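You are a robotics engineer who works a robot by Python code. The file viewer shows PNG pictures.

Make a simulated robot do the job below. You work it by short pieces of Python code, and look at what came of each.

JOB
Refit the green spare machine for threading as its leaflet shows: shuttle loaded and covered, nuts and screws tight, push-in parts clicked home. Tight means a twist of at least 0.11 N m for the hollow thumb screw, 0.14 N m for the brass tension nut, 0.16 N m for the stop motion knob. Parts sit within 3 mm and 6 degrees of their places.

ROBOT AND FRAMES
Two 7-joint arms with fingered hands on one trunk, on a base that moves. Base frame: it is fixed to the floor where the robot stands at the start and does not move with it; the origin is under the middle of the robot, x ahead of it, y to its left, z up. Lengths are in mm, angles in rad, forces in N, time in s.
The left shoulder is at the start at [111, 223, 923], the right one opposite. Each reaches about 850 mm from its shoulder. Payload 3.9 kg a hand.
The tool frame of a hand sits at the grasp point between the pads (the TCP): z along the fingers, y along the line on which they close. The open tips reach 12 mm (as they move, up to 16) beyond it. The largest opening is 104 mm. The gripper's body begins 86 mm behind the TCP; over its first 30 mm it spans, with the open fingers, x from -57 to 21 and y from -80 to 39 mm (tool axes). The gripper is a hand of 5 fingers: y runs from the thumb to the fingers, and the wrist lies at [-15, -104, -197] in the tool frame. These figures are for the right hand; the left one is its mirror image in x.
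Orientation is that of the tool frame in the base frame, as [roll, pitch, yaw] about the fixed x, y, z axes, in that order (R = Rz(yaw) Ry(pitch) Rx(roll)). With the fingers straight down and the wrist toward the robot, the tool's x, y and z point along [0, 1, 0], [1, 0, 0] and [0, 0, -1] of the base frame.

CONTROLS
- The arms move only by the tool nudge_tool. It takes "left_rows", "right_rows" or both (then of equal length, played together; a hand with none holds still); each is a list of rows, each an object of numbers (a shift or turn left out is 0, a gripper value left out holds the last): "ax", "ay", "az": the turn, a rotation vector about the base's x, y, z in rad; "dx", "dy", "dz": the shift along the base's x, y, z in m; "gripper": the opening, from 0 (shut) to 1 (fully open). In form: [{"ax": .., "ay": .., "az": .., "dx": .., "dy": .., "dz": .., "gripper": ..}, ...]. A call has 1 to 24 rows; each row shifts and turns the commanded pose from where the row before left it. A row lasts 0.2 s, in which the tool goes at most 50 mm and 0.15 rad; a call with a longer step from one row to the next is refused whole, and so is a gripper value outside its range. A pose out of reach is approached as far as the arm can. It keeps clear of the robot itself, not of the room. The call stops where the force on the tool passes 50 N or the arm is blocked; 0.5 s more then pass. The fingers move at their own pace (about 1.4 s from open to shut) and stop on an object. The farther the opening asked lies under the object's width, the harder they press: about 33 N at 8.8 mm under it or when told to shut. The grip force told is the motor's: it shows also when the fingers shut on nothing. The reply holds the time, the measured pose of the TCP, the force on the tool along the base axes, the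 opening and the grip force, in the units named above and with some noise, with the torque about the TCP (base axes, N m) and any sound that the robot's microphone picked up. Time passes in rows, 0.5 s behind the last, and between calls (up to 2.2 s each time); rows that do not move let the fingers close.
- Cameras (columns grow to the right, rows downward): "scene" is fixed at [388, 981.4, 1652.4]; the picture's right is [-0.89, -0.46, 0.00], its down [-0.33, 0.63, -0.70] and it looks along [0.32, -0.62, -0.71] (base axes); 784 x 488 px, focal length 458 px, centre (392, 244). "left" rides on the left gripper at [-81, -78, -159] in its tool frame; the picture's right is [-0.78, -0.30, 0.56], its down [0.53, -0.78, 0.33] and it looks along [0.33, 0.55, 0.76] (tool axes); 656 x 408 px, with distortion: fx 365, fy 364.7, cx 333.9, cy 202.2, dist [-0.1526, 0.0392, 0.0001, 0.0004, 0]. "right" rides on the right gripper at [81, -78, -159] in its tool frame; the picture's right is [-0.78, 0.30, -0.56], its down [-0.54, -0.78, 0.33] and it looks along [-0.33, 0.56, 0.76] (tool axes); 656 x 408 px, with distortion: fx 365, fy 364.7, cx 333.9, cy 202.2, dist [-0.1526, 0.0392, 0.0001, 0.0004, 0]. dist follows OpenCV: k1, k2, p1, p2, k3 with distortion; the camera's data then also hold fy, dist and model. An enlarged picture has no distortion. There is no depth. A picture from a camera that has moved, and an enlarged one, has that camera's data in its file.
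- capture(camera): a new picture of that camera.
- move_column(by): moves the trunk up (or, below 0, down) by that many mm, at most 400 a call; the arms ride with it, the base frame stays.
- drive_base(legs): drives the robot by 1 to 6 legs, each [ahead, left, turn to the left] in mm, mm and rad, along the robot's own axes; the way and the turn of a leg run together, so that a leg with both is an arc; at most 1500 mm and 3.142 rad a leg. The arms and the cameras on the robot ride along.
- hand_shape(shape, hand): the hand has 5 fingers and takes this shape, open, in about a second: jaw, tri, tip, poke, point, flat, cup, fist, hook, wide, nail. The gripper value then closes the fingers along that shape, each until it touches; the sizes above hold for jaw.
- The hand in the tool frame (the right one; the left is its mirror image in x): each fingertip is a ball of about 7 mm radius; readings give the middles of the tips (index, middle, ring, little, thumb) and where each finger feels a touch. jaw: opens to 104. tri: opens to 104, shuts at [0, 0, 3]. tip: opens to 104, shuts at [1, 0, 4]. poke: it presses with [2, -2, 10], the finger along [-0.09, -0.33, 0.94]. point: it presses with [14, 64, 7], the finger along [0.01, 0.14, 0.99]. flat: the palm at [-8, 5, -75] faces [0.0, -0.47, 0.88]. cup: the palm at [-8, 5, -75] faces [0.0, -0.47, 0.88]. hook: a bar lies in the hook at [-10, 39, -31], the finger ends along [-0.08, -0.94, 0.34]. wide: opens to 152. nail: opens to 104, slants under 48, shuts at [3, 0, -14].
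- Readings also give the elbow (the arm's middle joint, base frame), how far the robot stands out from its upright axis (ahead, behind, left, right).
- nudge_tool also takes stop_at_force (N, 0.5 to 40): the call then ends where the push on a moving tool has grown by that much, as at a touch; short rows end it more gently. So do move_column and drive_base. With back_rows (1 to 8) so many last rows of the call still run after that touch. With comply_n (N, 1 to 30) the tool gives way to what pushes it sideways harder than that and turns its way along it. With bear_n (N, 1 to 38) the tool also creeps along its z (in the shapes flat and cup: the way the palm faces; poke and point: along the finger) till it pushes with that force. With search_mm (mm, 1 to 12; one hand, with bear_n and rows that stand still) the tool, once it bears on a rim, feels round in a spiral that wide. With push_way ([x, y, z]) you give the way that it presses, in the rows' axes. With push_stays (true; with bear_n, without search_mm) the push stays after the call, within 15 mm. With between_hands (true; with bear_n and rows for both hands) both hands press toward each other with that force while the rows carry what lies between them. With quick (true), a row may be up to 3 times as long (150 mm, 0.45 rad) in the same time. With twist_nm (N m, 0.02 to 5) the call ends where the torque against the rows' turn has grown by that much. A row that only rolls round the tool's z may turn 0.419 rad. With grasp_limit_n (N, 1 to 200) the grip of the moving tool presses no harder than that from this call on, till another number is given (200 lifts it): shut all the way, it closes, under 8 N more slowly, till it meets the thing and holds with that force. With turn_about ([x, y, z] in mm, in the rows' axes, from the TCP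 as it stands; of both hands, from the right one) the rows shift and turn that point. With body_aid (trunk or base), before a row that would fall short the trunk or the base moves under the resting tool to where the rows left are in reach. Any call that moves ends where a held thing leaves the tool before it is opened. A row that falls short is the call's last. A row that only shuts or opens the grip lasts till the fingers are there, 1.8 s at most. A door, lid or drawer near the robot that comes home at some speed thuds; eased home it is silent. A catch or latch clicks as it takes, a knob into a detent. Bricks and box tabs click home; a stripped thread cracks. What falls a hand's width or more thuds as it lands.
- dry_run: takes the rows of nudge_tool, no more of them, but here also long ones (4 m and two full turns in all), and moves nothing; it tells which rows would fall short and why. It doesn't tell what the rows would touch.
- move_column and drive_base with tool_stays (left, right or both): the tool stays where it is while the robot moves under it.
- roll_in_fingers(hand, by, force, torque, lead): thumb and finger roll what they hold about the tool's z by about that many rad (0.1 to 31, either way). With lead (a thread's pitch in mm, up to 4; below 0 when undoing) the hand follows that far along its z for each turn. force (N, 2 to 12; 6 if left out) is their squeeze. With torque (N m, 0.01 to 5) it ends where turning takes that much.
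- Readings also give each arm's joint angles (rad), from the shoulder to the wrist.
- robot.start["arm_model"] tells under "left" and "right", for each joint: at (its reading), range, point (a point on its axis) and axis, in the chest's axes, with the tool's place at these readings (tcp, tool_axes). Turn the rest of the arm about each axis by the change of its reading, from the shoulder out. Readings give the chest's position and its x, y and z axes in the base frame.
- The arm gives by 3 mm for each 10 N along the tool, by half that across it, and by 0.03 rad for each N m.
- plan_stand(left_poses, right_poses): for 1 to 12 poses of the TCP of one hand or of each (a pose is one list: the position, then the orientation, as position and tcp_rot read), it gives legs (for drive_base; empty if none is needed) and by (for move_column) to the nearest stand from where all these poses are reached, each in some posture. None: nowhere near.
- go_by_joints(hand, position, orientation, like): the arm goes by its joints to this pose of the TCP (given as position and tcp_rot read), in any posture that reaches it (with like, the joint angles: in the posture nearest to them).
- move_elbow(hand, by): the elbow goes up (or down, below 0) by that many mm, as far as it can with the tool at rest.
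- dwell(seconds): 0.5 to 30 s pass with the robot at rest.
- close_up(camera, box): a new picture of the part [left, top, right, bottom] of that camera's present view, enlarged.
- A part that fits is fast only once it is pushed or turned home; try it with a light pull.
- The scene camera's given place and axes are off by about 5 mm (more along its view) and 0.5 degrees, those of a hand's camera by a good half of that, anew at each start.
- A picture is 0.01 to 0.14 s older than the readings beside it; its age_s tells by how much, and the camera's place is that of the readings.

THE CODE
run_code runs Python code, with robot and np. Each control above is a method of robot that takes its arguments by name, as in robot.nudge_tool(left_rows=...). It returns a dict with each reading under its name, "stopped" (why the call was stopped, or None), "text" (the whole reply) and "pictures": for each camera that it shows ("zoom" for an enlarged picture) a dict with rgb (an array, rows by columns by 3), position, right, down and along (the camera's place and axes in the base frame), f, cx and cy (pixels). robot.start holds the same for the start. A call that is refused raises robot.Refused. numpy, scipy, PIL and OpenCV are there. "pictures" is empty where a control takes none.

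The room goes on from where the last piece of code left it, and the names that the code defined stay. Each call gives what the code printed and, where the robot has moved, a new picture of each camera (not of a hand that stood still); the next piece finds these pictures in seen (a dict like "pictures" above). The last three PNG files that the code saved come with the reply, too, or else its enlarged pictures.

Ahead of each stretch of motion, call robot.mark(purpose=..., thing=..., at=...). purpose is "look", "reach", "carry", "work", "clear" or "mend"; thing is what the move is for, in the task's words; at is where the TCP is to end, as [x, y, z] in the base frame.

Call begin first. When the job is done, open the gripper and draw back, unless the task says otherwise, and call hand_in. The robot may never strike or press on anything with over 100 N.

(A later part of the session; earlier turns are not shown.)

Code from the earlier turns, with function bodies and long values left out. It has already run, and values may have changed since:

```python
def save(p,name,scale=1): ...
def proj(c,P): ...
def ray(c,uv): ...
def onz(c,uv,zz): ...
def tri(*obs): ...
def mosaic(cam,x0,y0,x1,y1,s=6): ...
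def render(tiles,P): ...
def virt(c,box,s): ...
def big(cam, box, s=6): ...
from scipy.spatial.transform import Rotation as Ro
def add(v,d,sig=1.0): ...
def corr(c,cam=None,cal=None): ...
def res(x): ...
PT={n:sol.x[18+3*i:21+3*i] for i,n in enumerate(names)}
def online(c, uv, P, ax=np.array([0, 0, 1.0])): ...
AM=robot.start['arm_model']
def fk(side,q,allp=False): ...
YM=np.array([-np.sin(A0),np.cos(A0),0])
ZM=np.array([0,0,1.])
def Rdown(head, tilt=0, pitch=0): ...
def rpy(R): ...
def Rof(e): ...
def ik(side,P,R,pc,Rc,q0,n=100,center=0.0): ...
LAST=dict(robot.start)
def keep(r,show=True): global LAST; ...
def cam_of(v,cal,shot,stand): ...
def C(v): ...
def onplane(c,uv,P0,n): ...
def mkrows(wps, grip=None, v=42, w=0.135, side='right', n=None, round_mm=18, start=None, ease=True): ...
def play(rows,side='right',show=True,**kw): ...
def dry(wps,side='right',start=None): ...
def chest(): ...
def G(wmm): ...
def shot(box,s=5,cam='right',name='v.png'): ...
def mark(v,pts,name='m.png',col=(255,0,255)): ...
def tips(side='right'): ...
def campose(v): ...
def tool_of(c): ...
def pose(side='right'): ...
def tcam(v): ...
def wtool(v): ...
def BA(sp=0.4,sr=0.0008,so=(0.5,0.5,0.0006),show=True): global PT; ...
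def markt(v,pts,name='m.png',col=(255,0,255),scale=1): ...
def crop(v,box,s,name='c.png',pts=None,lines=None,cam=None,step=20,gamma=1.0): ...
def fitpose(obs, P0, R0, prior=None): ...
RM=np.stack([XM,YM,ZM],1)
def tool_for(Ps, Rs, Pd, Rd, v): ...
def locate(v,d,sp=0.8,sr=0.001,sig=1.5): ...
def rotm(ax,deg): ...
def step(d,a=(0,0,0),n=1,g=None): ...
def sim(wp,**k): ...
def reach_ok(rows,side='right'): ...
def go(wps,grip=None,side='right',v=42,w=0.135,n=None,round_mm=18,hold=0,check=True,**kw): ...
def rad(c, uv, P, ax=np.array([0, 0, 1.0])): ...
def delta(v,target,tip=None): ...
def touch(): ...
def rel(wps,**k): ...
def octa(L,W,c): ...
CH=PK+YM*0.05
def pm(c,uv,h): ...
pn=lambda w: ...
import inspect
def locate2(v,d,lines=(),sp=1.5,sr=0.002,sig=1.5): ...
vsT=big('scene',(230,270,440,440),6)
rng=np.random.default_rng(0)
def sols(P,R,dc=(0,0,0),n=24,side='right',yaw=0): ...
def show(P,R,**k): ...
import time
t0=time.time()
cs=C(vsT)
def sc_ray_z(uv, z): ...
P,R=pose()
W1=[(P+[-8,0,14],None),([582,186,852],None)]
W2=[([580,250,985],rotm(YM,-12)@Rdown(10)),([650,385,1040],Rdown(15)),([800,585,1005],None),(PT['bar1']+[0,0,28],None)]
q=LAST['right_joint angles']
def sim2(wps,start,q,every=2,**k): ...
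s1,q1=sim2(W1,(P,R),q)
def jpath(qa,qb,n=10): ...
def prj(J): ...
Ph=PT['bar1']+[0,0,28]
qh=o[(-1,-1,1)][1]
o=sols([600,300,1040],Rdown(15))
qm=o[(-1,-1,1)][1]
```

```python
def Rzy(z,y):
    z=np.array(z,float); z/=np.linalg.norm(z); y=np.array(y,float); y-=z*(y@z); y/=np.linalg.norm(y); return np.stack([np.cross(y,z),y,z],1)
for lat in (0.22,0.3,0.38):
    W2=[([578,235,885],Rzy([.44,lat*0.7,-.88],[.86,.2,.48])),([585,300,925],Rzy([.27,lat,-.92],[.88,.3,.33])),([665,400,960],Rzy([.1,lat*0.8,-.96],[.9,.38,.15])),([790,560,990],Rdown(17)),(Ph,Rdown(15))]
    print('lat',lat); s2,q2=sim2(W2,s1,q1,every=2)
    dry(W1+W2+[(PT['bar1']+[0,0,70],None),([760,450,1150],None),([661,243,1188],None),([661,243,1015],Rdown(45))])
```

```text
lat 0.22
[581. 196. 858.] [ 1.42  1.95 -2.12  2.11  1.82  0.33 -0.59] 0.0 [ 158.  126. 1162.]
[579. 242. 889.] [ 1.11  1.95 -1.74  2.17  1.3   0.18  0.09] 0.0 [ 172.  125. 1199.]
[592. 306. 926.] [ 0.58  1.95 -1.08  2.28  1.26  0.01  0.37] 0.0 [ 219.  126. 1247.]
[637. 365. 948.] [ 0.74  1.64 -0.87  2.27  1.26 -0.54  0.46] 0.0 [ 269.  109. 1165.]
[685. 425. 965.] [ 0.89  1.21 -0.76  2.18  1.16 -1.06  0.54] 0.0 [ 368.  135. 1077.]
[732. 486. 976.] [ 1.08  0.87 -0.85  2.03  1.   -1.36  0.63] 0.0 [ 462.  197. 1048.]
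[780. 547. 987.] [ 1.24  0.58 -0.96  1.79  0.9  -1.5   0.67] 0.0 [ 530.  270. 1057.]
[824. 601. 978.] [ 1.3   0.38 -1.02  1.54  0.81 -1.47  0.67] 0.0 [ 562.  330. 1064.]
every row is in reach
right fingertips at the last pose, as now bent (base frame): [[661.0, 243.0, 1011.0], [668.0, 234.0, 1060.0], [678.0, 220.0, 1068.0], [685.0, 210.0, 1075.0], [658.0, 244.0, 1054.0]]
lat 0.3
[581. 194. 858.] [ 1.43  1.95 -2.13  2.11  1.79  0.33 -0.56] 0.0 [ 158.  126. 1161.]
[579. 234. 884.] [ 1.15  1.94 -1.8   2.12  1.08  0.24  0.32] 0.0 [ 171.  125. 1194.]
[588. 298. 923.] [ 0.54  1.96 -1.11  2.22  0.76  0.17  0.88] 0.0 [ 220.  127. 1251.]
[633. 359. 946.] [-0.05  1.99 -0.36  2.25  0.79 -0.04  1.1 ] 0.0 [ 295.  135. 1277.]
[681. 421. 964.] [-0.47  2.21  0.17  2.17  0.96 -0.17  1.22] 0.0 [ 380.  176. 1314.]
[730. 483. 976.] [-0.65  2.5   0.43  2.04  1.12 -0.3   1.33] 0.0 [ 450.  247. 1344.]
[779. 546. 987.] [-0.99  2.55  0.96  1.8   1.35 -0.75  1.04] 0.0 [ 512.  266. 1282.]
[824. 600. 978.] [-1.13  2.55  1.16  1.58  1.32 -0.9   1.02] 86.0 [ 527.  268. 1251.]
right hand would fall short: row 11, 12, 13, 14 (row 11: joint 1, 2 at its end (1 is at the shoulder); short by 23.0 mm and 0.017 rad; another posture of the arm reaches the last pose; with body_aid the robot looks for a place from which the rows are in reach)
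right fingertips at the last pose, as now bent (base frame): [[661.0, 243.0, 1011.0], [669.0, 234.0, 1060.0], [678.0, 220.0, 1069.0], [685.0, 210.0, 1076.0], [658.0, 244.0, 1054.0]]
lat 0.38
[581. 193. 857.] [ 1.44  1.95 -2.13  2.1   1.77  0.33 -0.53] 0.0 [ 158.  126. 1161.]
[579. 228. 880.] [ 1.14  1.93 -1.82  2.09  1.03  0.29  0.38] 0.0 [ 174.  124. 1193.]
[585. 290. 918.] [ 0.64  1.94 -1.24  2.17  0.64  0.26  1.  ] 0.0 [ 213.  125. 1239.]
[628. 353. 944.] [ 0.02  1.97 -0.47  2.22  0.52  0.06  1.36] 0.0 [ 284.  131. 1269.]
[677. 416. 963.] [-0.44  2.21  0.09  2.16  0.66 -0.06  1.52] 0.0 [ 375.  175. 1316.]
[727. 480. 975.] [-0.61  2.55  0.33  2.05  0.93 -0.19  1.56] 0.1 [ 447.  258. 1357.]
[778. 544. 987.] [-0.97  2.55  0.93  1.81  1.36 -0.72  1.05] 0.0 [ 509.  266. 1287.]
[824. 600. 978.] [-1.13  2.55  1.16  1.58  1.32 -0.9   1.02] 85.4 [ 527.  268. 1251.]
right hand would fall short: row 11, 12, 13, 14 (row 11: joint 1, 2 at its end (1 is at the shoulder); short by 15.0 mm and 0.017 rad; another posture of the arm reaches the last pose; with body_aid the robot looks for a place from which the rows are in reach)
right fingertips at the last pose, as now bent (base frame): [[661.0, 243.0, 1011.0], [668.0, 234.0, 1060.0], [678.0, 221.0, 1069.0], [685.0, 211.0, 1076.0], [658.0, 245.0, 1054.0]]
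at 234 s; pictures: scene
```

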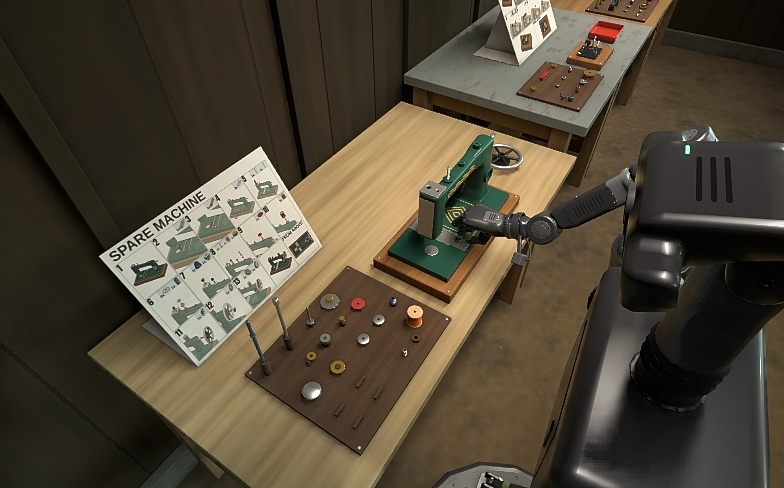

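```python
def boxpts(a,b,st=12):
    g=[np.linspace(a[i],b[i],max(2,int(abs(b[i]-a[i])/st)+1)) for i in range(3)]
    return np.stack(np.meshgrid(*g),-1).reshape(-1,3)
HAND=np.concatenate([boxpts((-55,-10,-100),(20,45,-45)),boxpts((-18,-10,-45),(12,47,-18)),boxpts((-50,-10,-45),(-18,45,-35)),boxpts((-10,-55,-90),(28,-10,-20)),boxpts((-57,-80,-129),(21,39,-90)),boxpts((-55,-130,-200),(25,-40,-129)),boxpts((65,-95,-185),(105,-60,-145))])
def Mloc(P): return (np.array(P)-CH)@RM
print({k:Mloc(PT[k]).round(1) for k in ['hfl','hfr','hbl','hbr','hsm','hbig','stud','b1','b2','bfl','bfr','bbl','hub']})
OBS={'head':((45,33,55),(92,84,196.5)),'arm':((48,-235,130),(92,36,185)),'pillar':((30,-240,0),(105,-150,185)),'bed':((-18,-250,-15),(152,121,3)),'stud':((64,-12,180),(72,-5,213))}
def clear(wps,start=None,pts=None,obs=None,**k):
    P,R=start or pose(); H=HAND if pts is None else pts; best={}
    for row in mkrows(wps,start=(P,R),v=12,w=0.05,**k):
        P=P+1000*np.array([row['dx'],row['dy'],row['dz']]); R=Ro.from_rotvec([row['ax'],row['ay'],row['az']]).as_matrix()@R
        Q=(P+H@R.T-CH)@RM
        for n,(a,b) in (obs or OBS).items():
            dd=np.linalg.norm(np.maximum(0,np.maximum(np.array(a)-Q,Q-np.array(b))),axis=1); i=dd.argmin()
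            if n not in best or dd[i]<best[n][0]: best[n]=(round(float(dd[i]),1),P.round(),H[i].round())
    print('clearance',{n:b for n,b in best.items() if b[0]<40})
lat=0.19
W2=[([572,238,885],Rzy([.44,lat*0.7,-.88],[.86,.2,.48])),([578,312,925],Rzy([.27,lat,-.92],[.88,.3,.33])),([665,412,962],Rzy([.1,lat*0.8,-.96],[.9,.38,.15])),([790,560,995],Rdown(17)),(Ph,Rdown(15))]
clear(W2,s1); s2,q2=sim2(W2,s1,q1,every=2)
dry(W1+W2+[(PT['bar1']+[0,0,70],None),([760,450,1150],None),([661,243,1188],None),([661,243,1015],Rdown(45))])
```

```text
{'hfl': array([ 44.4,  83.1, 196. ]), 'hfr': array([ 44.8,  40.2, 196.1]), 'hbl': array([ 88.2,  84.1, 196.1]), 'hbr': array([ 88.8,  40.2, 196.1]), 'hsm': array([ 55.1,  61.9, 196.2]), 'hbig': array([ 78.3,  62. , 196.2]), 'stud': array([ 66.9,  -8.8, 211.9]), 'b1': array([ 67.2, -78.9, 181.2]), 'b2': array([  67.4, -158.9,  189. ]), 'bfl': array([-17.8, 120.1,   3.2]), 'bfr': array([ -16.8, -248.6,    3.1]), 'bbl': array([151. , 121. ,   3.1]), 'hub': array([  87.3, -441.5,  -19.6])}
clearance {'head': (20.4, array([586., 319., 927.]), array([-55.,  45., -45.])), 'arm': (37.3, array([575., 269., 902.]), array([-50.,  45., -35.]))}
[580. 197. 859.] [ 1.42  1.95 -2.11  2.12  1.84  0.33 -0.6 ] 0.0 [ 157.  127. 1163.]
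[573. 249. 891.] [ 1.63  2.05 -2.08  2.22  1.71 -0.09 -0.44] 0.0 [ 129.  138. 1141.]
[584. 316. 926.] [ 1.52  1.91 -1.79  2.34  1.3  -0.34  0.19] 0.0 [ 172.  122. 1157.]
[631. 373. 948.] [ 1.63  1.62 -1.72  2.32  1.16 -0.62  0.53] 0.0 [ 267.  109. 1149.]
[681. 431. 966.] [ 1.69  1.3  -1.67  2.2   1.17 -0.83  0.7 ] 0.0 [ 370.  126. 1157.]
[731. 490. 979.] [ 1.73  0.99 -1.65  2.04  1.14 -1.    0.86] 0.0 [ 460.  174. 1171.]
[781. 549. 992.] [ 1.76  0.69 -1.64  1.79  1.18 -1.11  0.91] 0.0 [ 526.  242. 1187.]
[824. 601. 979.] [ 1.73  0.47 -1.65  1.54  1.17 -1.11  0.92] 0.0 [ 563.  304. 1183.]
every row is in reach
right fingertips at the last pose, as now bent (base frame): [[661.0, 243.0, 1011.0], [668.0, 234.0, 1060.0], [678.0, 220.0, 1068.0], [685.0, 211.0, 1075.0], [658.0, 244.0, 1054.0]]
at 234 s; pictures: scene
```

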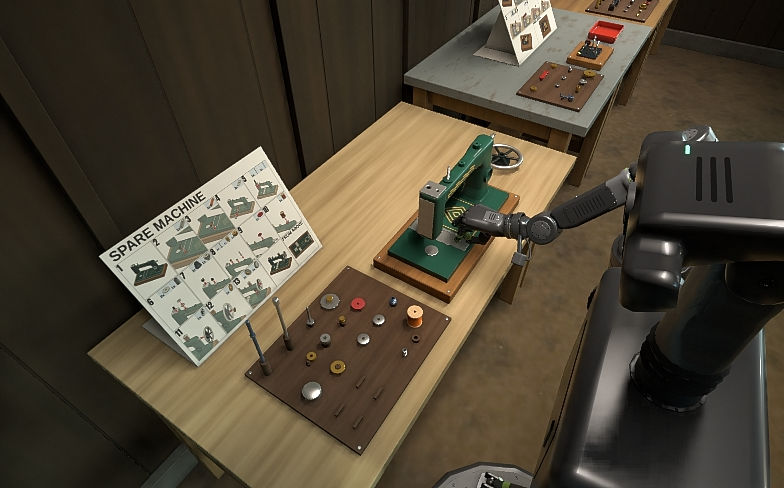

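```python
robot.mark(purpose='clear',thing='second slide plate',at=[582,186,852])
r=go(W1,v=30)
r=keep(robot.hand_shape(shape='tip',hand='right'))
robot.mark(purpose='reach',thing='needle bar',at=PT['bar1'].round().tolist())
r=go(W2,grip=G(30)); touch()
vc1=shot((150,130,400,400),4,name=None); mark(vc1,{k:PT[k] for k in ['bar1','bar2','nut','scr','wash','peg','pin','tbl']},'m.png')
```

```text
t 235.2 P [586.7, 185.7, 851.2] rot [2.57, 0.093, 1.619] F [0.5, 0.3, 0.6] T [0.01, -0.01, -0.01] w 0.0 g 0.0 | stop: None | ["right joints allow a turn about the tool's z of: [0.873, -4.538]"]
  err [ 4.7 -0.1 -1.3]  q [1.396, 1.913, -2.138, 2.089, 1.864, 0.426, -0.63] elb [170.0, 124.3, 1163.4]
t 236.1 P [586.5, 185.6, 851.1] rot [2.569, 0.092, 1.62] F [0.6, -0.1, -1.2] T [0.02, 0.03, 0.01] w 97.7 g 0.1 | stop: None | []
t 240.4 P [833.7, 611.9, 974.0] rot [-3.135, 0.002, 1.833] F [1.0, 0.5, -0.5] T [-0.02, -0.03, -0.02] w 28.6 g 0.0 | stop: None | ["right joints allow a turn about the tool's z of: [1.92, -1.745]"]
  err [-0.9 -0.5 -0.9] [-0.001  0.005 -0.   ] q [1.658, 0.445, -1.532, 1.511, 1.11, -1.187, 0.883] elb [572.7, 315.0, 1156.7]
   tips [[-0.4, 21.8, 4.5], [0.3, -22.6, 2.7]] touch None
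bar1 [685.4 589.9]; bar2 [394.1 190.5]; nut [139.5 930.2]; scr [ 291.2 1100.2]; peg [ 82.5 889.7]; pin [633.9 932.4]; tbl [167.3 353.6];
at 240 s; pictures: scene, right, m.png
```

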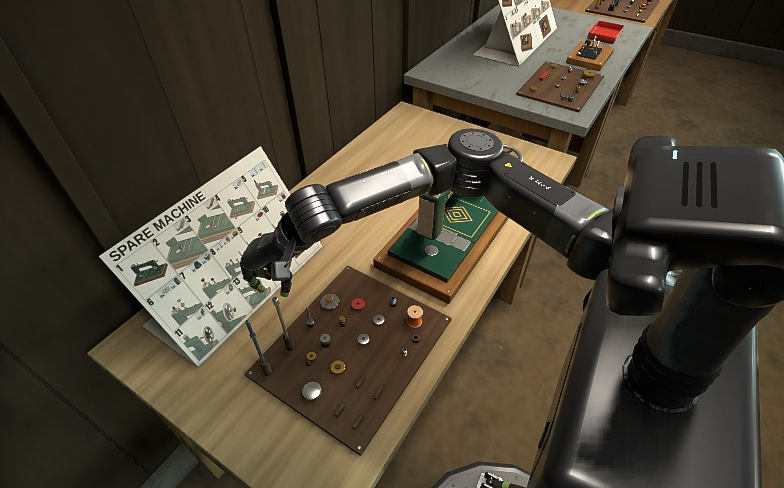

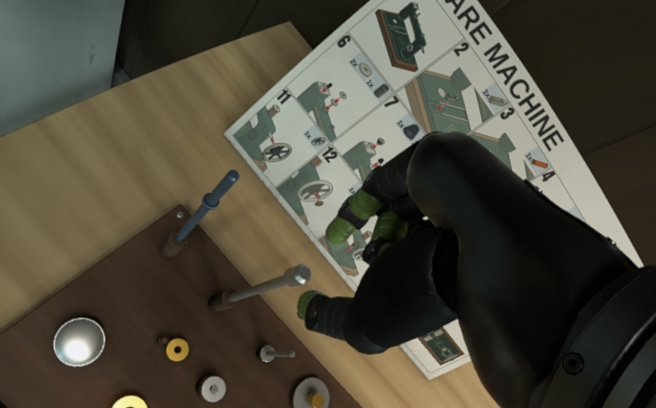

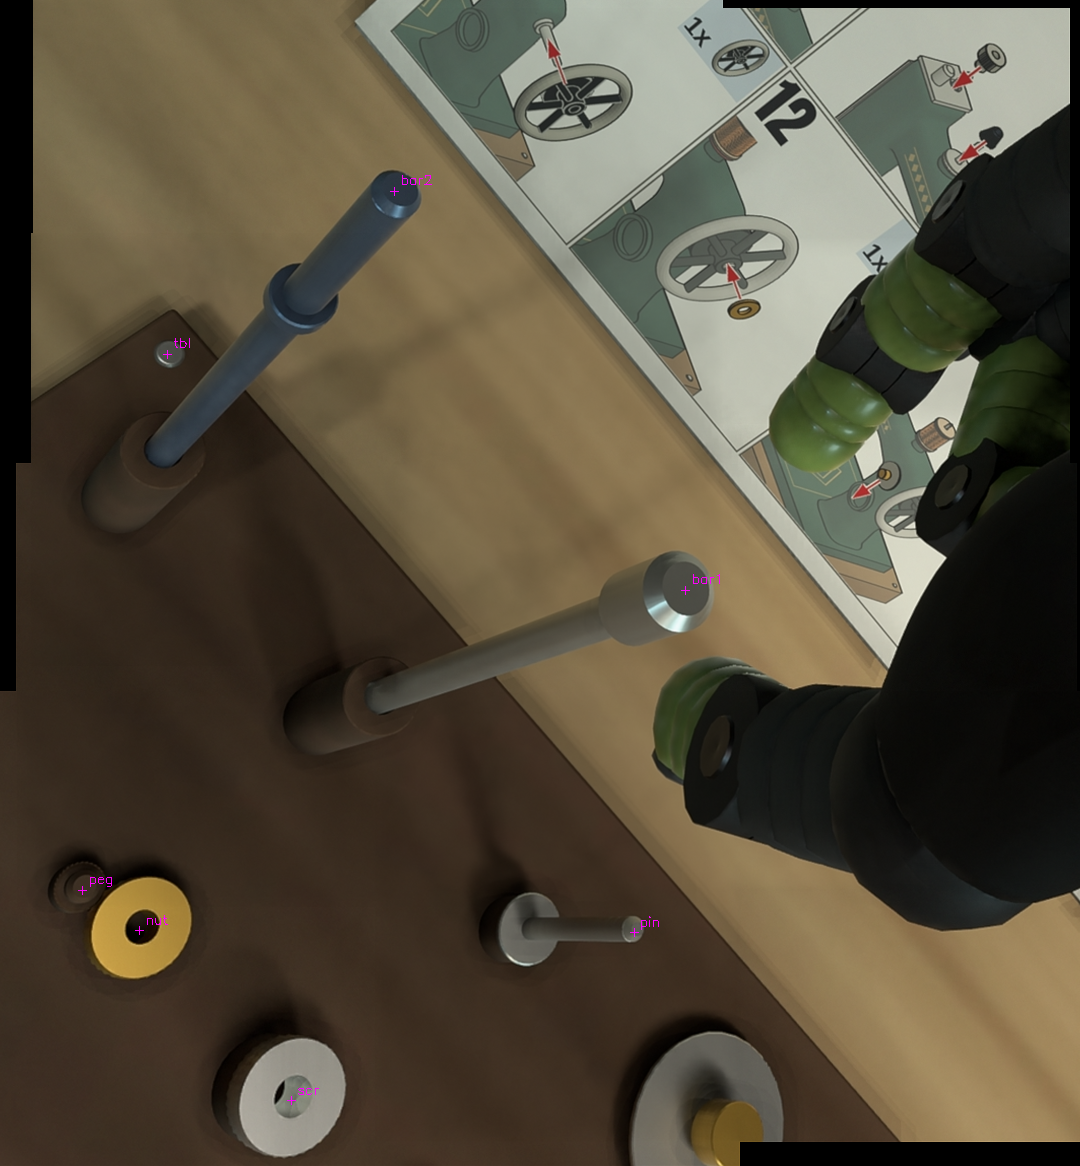

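```python
locate2(vc1,{'bar1':(686,587),'bar2':(396,189),'nut':(142,927),'scr':(293,1097),'peg':(83,887),'pin':(635,929),'tbl':(169,352)})
c=C(vc1); cs=C(vsT)
def circ(Pc,r,n=(0,0,1),k=40):
    n=np.array(n,float); n/=np.linalg.norm(n); a=np.cross(n,[1,0.01,0.02]); a/=np.linalg.norm(a); b=np.cross(n,a)
    return [np.array(Pc)+r*(np.cos(t)*a+np.sin(t)*b) for t in np.linspace(0,2*np.pi,k)]
h1=onz(c,(379,697),814); h2=onz(c,(162,451),814); print(h1,h2)
B=PT['bar1']; B2=PT['bar2']
crop(vc1,(260,520,740,780),2.2,'c1.png',step=40,gamma=0.7,lines=[circ(B,4),circ(B-[0,0,2],6),circ(B-[0,0,16],6),circ([B[0],B[1],814],4),circ([B[0],B[1],814],9)])
crop(vc1,(60,150,440,550),2.4,'c2.png',step=40,gamma=0.7,lines=[circ(B2,3),circ(B2-[0,0,2],4),circ(B2-[0,0,42],6),circ(B2-[0,0,46],6),circ([B2[0],B2[1],814],4),circ([B2[0],B2[1],814],9)])
```

```text
shot [-0.0591  0.2007 -0.5777 -0.0005 -0.0001  0.    ] res px [ 0.3  0.1 -0.2 -0.3 -0.7  0.3 -0.3 -0.2  1.4 -0.1 -0.3  0.5 -0.3  0. ]
[833.35013229 612.48746642 814.        ] [840.18095672 681.94857336 814.        ]
at 240 s; pictures: c1.png, c2.png
```

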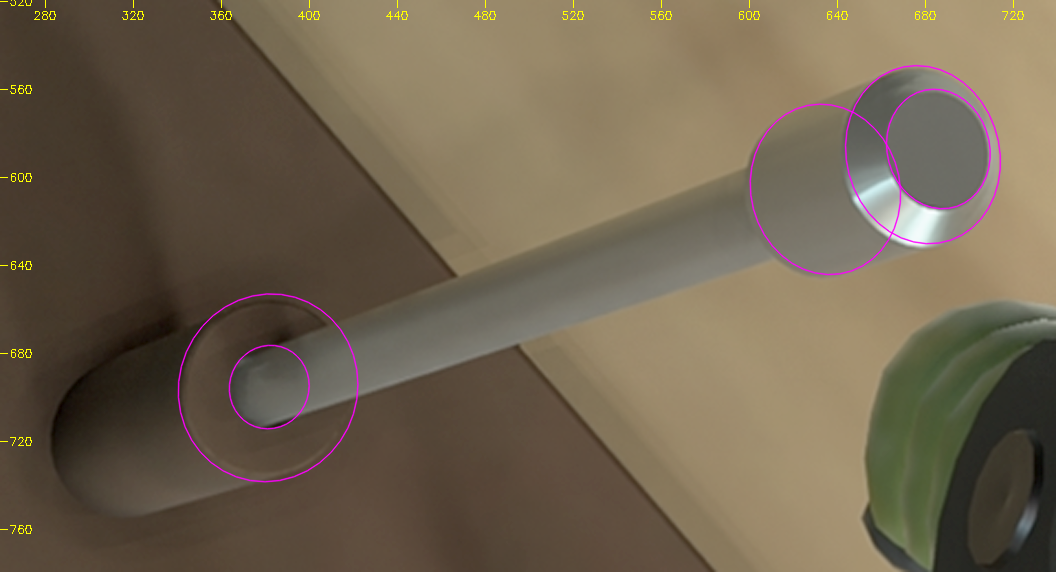

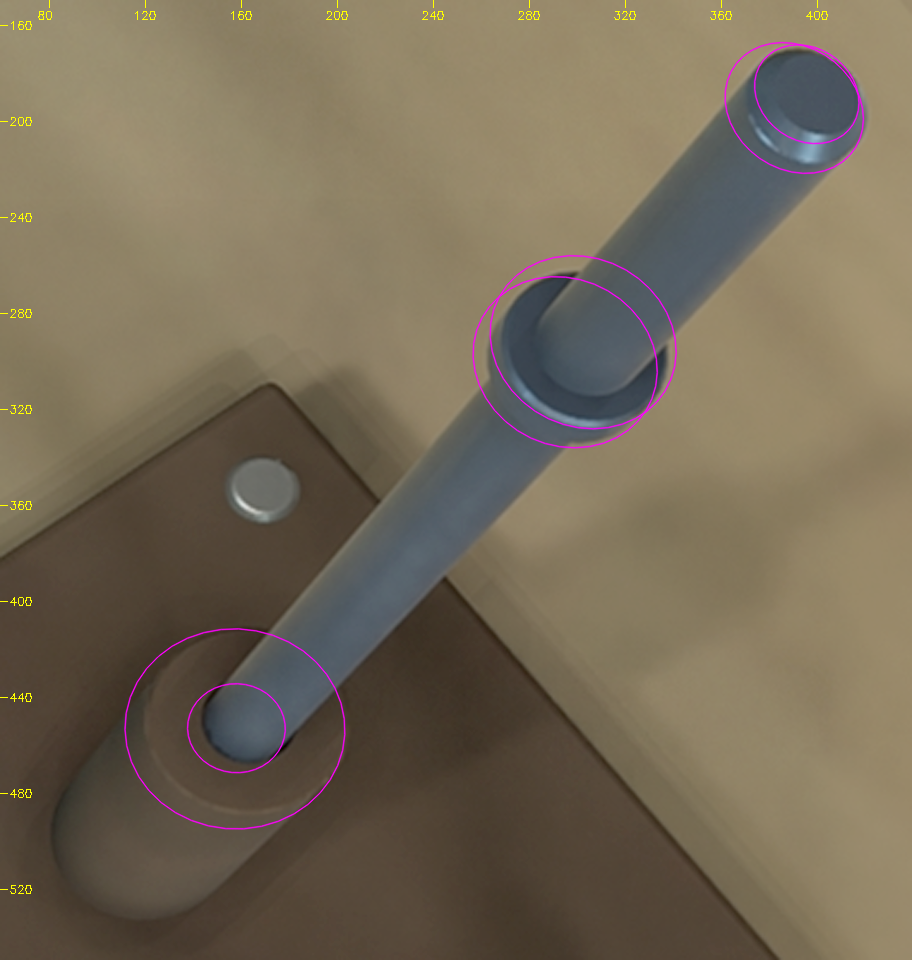

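```python
OBST=OBS; OBS=[]
src=inspect.getsource(clear).replace('(obs or OBS)','(obs or OBST)'); exec(src)
d=delta(vc1,PT['bar1']-[0,0,6.5]); print(d)
r=play(step([d[0],d[1],d[2]*0.5],n=1)+step([0,0,d[2]*0.35],n=1)+step([0,0,d[2]*0.15],n=1)+[{}]+[{'gripper':0.0}],grasp_limit_n=7); touch()
vc2=shot((200,150,400,360),4,name='vc2.png')
```

```text
[  1.73958509   0.28231007 -30.64562991]
t 243.0 P [836.0, 613.8, 944.7] rot [-3.135, 0.002, 1.835] F [0.8, 0.1, 0.5] T [0.0, -0.02, 0.02] w 7.9 g 7.1 | stop: None | ["right joints allow a turn about the tool's z of: [1.92, -1.745]"]
   tips [[1.2, 10.8, 4.5], [-0.3, -9.9, 3.0]] touch [[0.2, 7.0, 3.8], None, None, None, [-0.3, -4.6, 4.1]]
at 243 s; pictures: scene, right, vc2.png
```

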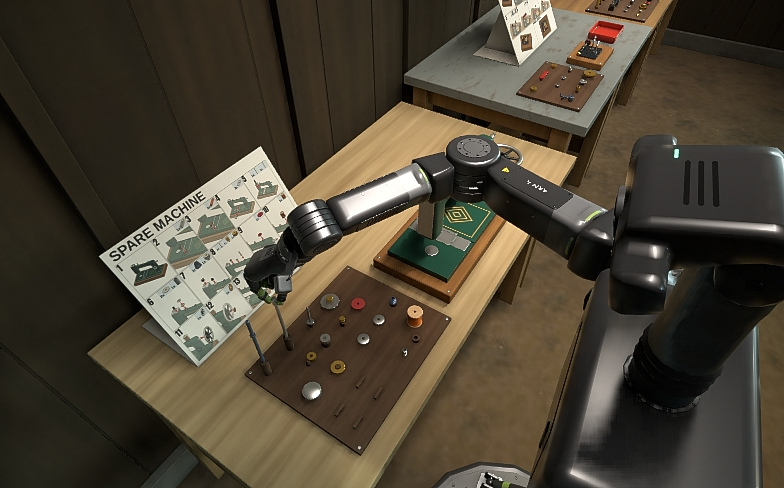

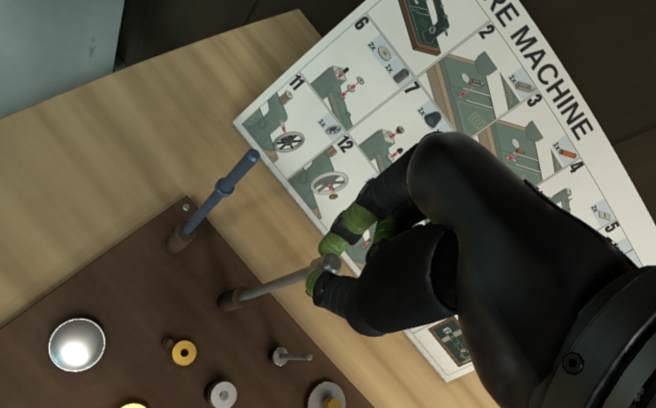

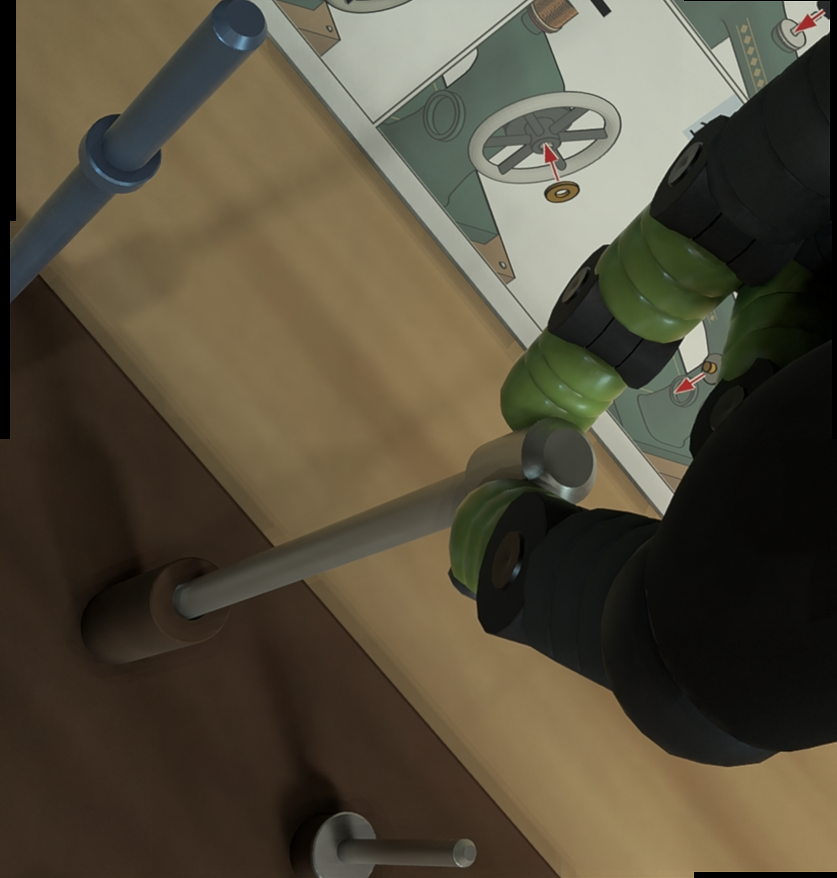

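```python
robot.mark(purpose='carry',thing='needle bar',at=[661,243,1020])
r=play(step([0,0,6],n=1)+step([0,0,48],n=3)+step([0,0,16],n=1)); touch()
vc3=shot((170,220,380,380),5,name='vc3.png')
vs=big('scene',(245,245,320,360),8); save(vs,'vs.png')
```

```text
t 244.4 P [835.3, 613.6, 1014.9] rot [-3.135, 0.002, 1.835] F [0.1, -1.0, -0.2] T [0.01, 0.03, -0.03] w 7.3 g 7.1 | stop: None | ["right joints allow a turn about the tool's z of: [1.92, -1.571]"]
   tips [[1.2, 10.8, 4.5], [0.5, -10.9, 3.1]] touch [[0.3, 7.4, 3.9], None, None, None, [0.2, -4.5, 3.1]]
at 244 s; pictures: scene, right, vc3.png, vs.png
```

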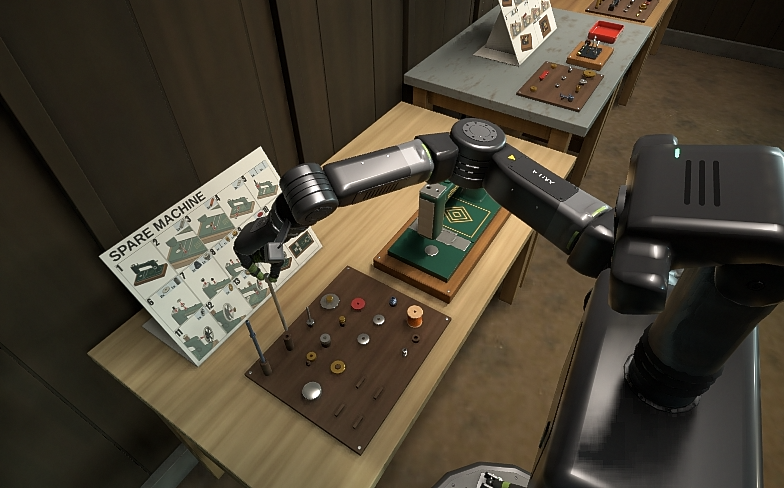

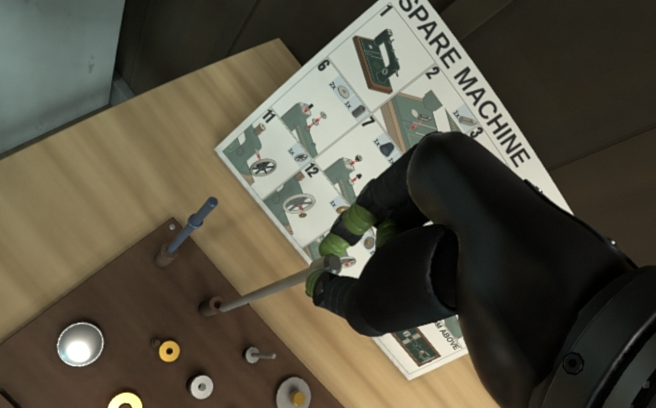

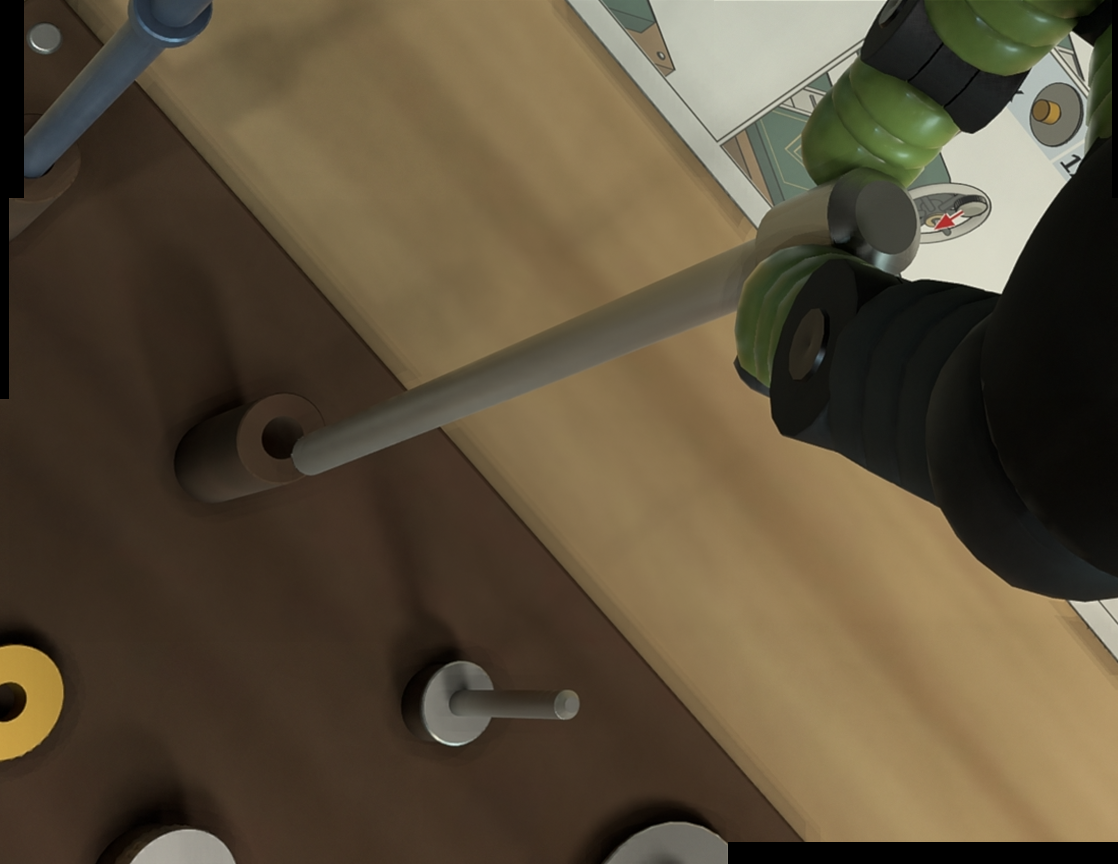

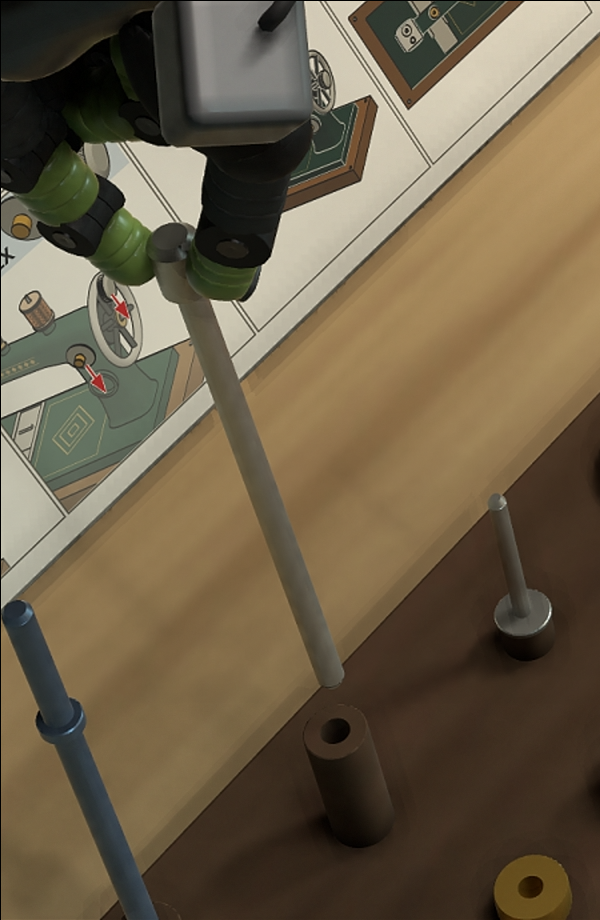

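```python
PT['h1']=np.array([833.35,612.5,814])
locate2(vc3,{'tbl':(44,37),'pin':(567,704),'h1':(281,437),'nut':(6,699)})
c=C(vc3); cs=C(vs)
print('check',tri((c,(281,437)),(cs,(335,730))),tri((c,(567,704)),(cs,(497,499))))
top,e1=tri((c,(885,217)),(cs,(171,237))); tip_,e2=tri((c,(310,456)),(cs,(331,677))); print(top,e1,tip_,e2,np.linalg.norm(top-tip_))
Pw,Rw=wtool(vc3); print(Rw.T@(top-Pw),Rw.T@(tip_-Pw))
```

```text
shot [-0.4711  1.1448 -0.8232 -0.0008 -0.0002 -0.0003] res px [ 1.1 -0.8  0.4 -0.7 -2.   0.6  0.5  0.9]
check (array([833.1, 612.8, 816.5]), array([0.2, 0.2])) (array([826.2, 543.5, 838.8]), array([0., 0.]))
[ 835.8  612.8 1017.1] [0. 0.] [826.8 612.5 846.2] [1.3 1.3] 171.1370795590482
[-0.64957206  1.82732067 -2.69461169] [  1.51857022  -5.76820328 168.26008165]
at 244 s; pictures: none, as the robot has not moved
```

```python
ax_t=Rw.T@(tip_-top); ax_t/=np.linalg.norm(ax_t); tip_t=Rw.T@(tip_-Pw)
def align(R,a_tool,a_world):
    a=R@a_tool; b=np.array(a_world,float); k=np.cross(a,b); s=np.linalg.norm(k)
    return (Ro.from_rotvec(k/s*np.arctan2(s,a@b)).as_matrix()@R) if s>1e-9 else R
Rb=align(Rdown(15),ax_t,-ZM)
Phv=PT['hsm']+[0,0,16]-Rb@tip_t; print(Phv)
W=[([832,605,1050],None),([775,465,1165],Rb),([690,320,1203],None),(Phv+[2,14,6],None),(Phv,None)]
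r=go(W,v=36); touch()
vc4=shot((170,220,380,380),5,name='vc4.png')
vs=big('scene',(400,105,470,215),8); save(vs,'vs.png')
```

```text
[ 659.55602404  243.10545956 1189.54104901]
t 248.7 P [658.5, 242.1, 1188.8] rot [3.094, 0.015, 1.83] F [-0.3, 0.0, -0.6] T [0.0, 0.01, 0.0] w 7.3 g 7.0 | stop: None | ["right joints allow a turn about the tool's z of: [2.269, -1.396]"]
  err [-2.3 -0.2  0.4] [ 0.001 -0.002 -0.002] q [1.962, 1.386, -1.175, 1.74, 1.667, -1.585, 0.134] elb [338.9, 118.9, 1182.4]
   tips [[1.2, 10.8, 4.5], [0.5, -10.9, 3.1]] touch [[0.0, 7.5, 4.3], None, None, None, [-0.4, -4.6, 3.1]]
at 249 s; pictures: scene, right, vc4.png, vs.png
```

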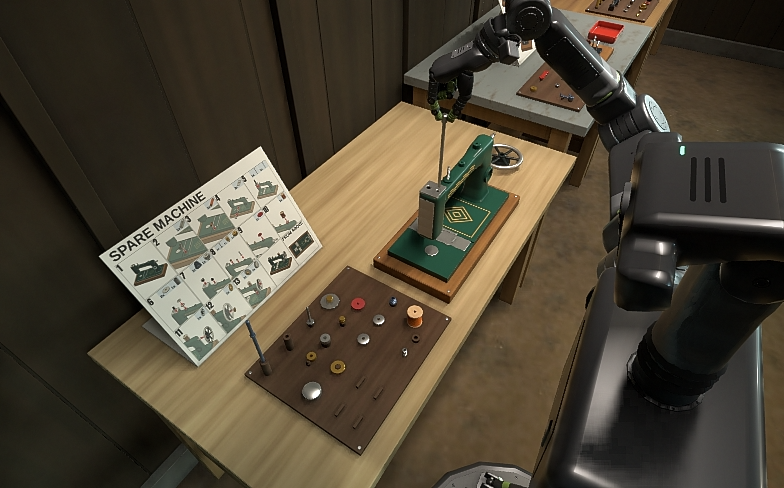

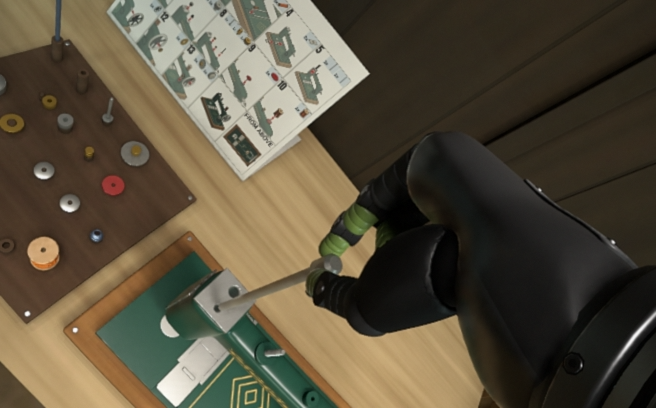

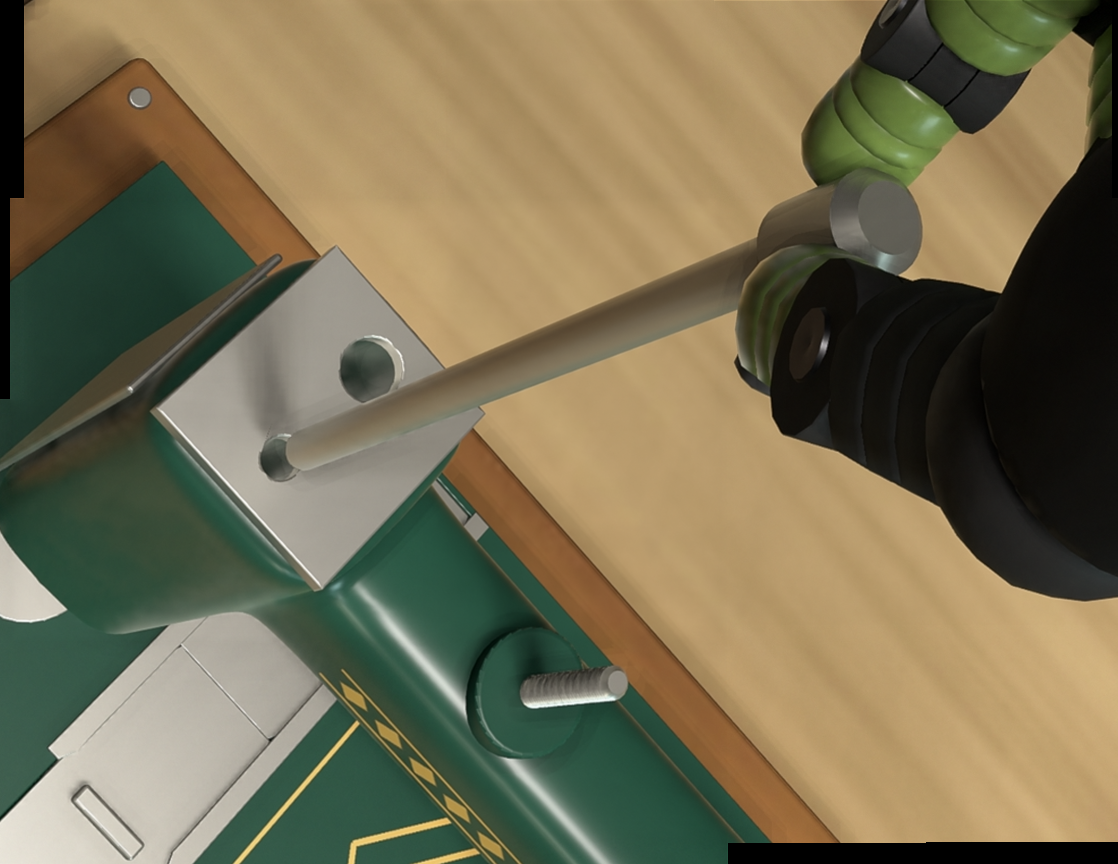

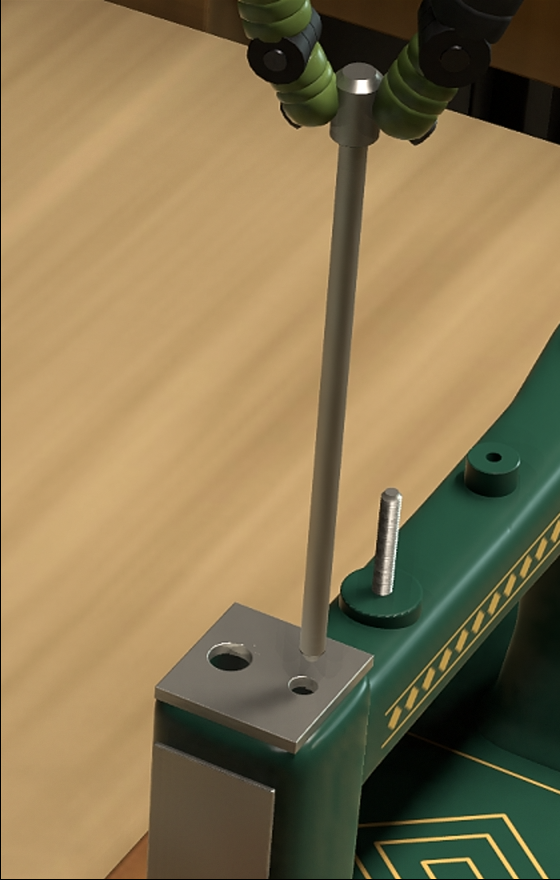

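```python
locate2(vc4,{'hbl':(336,246),'hfl':(159,409),'hbr':(484,412),'hfr':(320,587),'hsm':(281,457),'hbig':(371,368),'stud':(614,683),'bbl':(163,161),'sbl':(140,97)})
c=C(vc4); cs=C(vs)
for k,uv in {'hbl':(155,686),'hfl':(296,741),'hbr':(235,603),'hfr':(374,657),'hsm':(303,685),'hbig':(229,657),'stud':(391,493),'b1':(493,457)}.items(): print(k,(proj(cs,PT[k])-uv).round(1),end='; ')
top,e1=tri((c,(888,216)),(cs,(359,72))); tip_,e2=tri((c,(305,452)),(cs,(312,648))); print('\n',top,e1,tip_,e2,np.linalg.norm(top-tip_))
def cyl(A,B,r,c):
    A=np.array(A); B=np.array(B); ax=(B-A)/np.linalg.norm(B-A); n=np.cross(ax,A-c['position']); n/=np.linalg.norm(n)
    return [[A+n*r,B+n*r],[A-n*r,B-n*r],circ(B,r,ax)]
crop(vc4,(240,310,520,500),4,'c1.png',lines=cyl(top,tip_,3.5,c)+[circ(PT['hsm'],4.2),circ(PT['hbig'],6)])
crop(vs,(190,580,390,740),5,'c2.png',lines=cyl(top,tip_,3.5,cs)+[circ(PT['hsm'],4.2),circ(PT['hbig'],6)])
```

```text
shot [-0.1008 -0.224   0.2596  0.0017 -0.0003 -0.0017] res px [-2.5  0.  -1.7  2.5 -0.   1.2  0.2  0.2  1.8 -1.   1.8 -0.6  0.3 -2.  -0.8 -0.2  1.  -0.4]
hbl [1.2 2.6]; hfl [2.2 2. ]; hbr [-0.3  0.2]; hfr [-0.9 -0.3]; hsm [-1.1  1. ]; hbig [-0.6  0.3]; stud [0.4 0.4]; b1 [0.3 0.2]; 
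 [ 659.8  242.7 1192.7] [0.1 0.1] [ 659.6  242.8 1019.1] [0.2 0.2] 173.60014400915688
at 249 s; pictures: c1.png, c2.png
```

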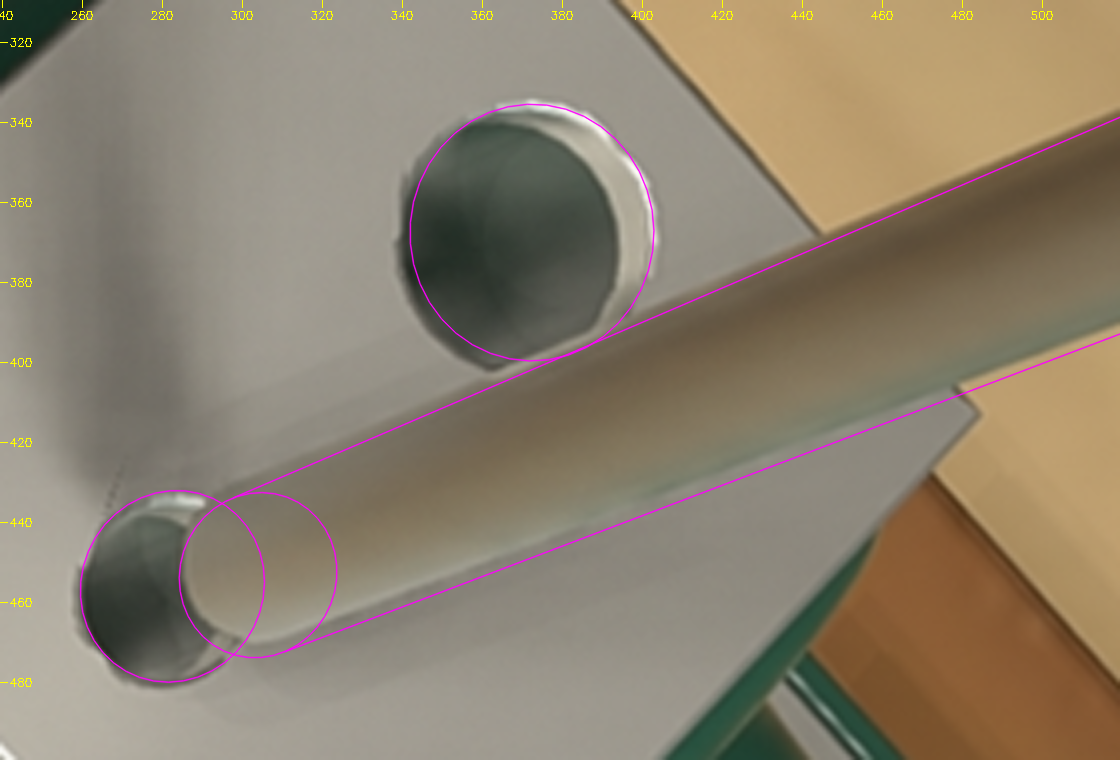

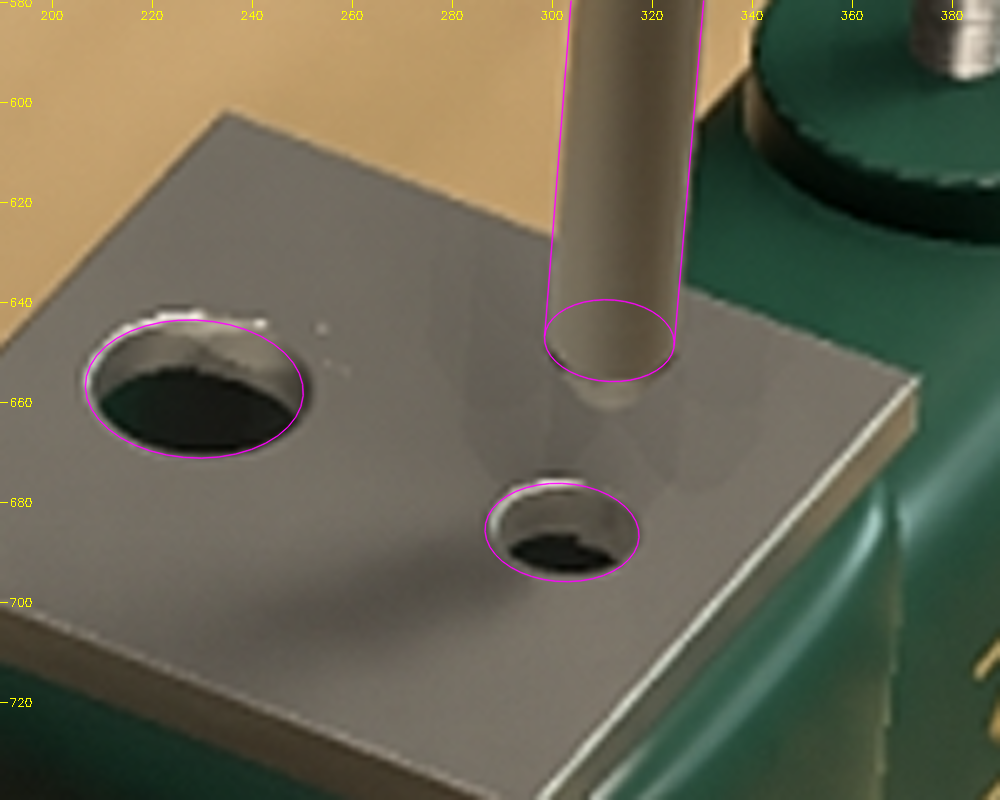

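```python
r=play(step([1.6,0.2,-6],n=2)+step([0,0,-34],n=7),stop_at_force=2.5); touch()
if not r['stopped']:
    r=play(step([0,0,-110],n=11),stop_at_force=3); touch()
vc5=shot((170,150,400,400),4,name='vc5.png')
vs=big('scene',(400,150,470,260),8); save(vs,'vs.png')
```

```text
t 251.0 P [661.1, 243.0, 1147.4] rot [3.094, 0.014, 1.832] F [0.3, -0.4, -1.5] T [0.01, -0.02, -0.01] w 7.8 g 7.3 | stop: None | ["right joints allow a turn about the tool's z of: [2.443, -1.571]"]
   tips [[1.2, 10.8, 4.5], [1.4, -10.8, 3.5]] touch [[0.8, 7.0, 4.4], None, None, None, [0.0, -5.6, 3.3]]
t 255.8 P [662.1, 242.0, 1037.6] rot [3.094, 0.014, 1.834] F [-1.1, -0.2, 0.1] T [0.02, 0.04, -0.03] w 6.8 g 7.4 | stop: None | ["right joints allow a turn about the tool's z of: [2.793, -2.967]"]
   tips [[1.2, 10.8, 4.5], [1.4, -10.8, 3.5]] touch [[-0.2, 7.1, 2.8], None, None, None, [0.5, -5.4, 4.3]]
at 256 s; pictures: scene, right, vc5.png, vs.png
```

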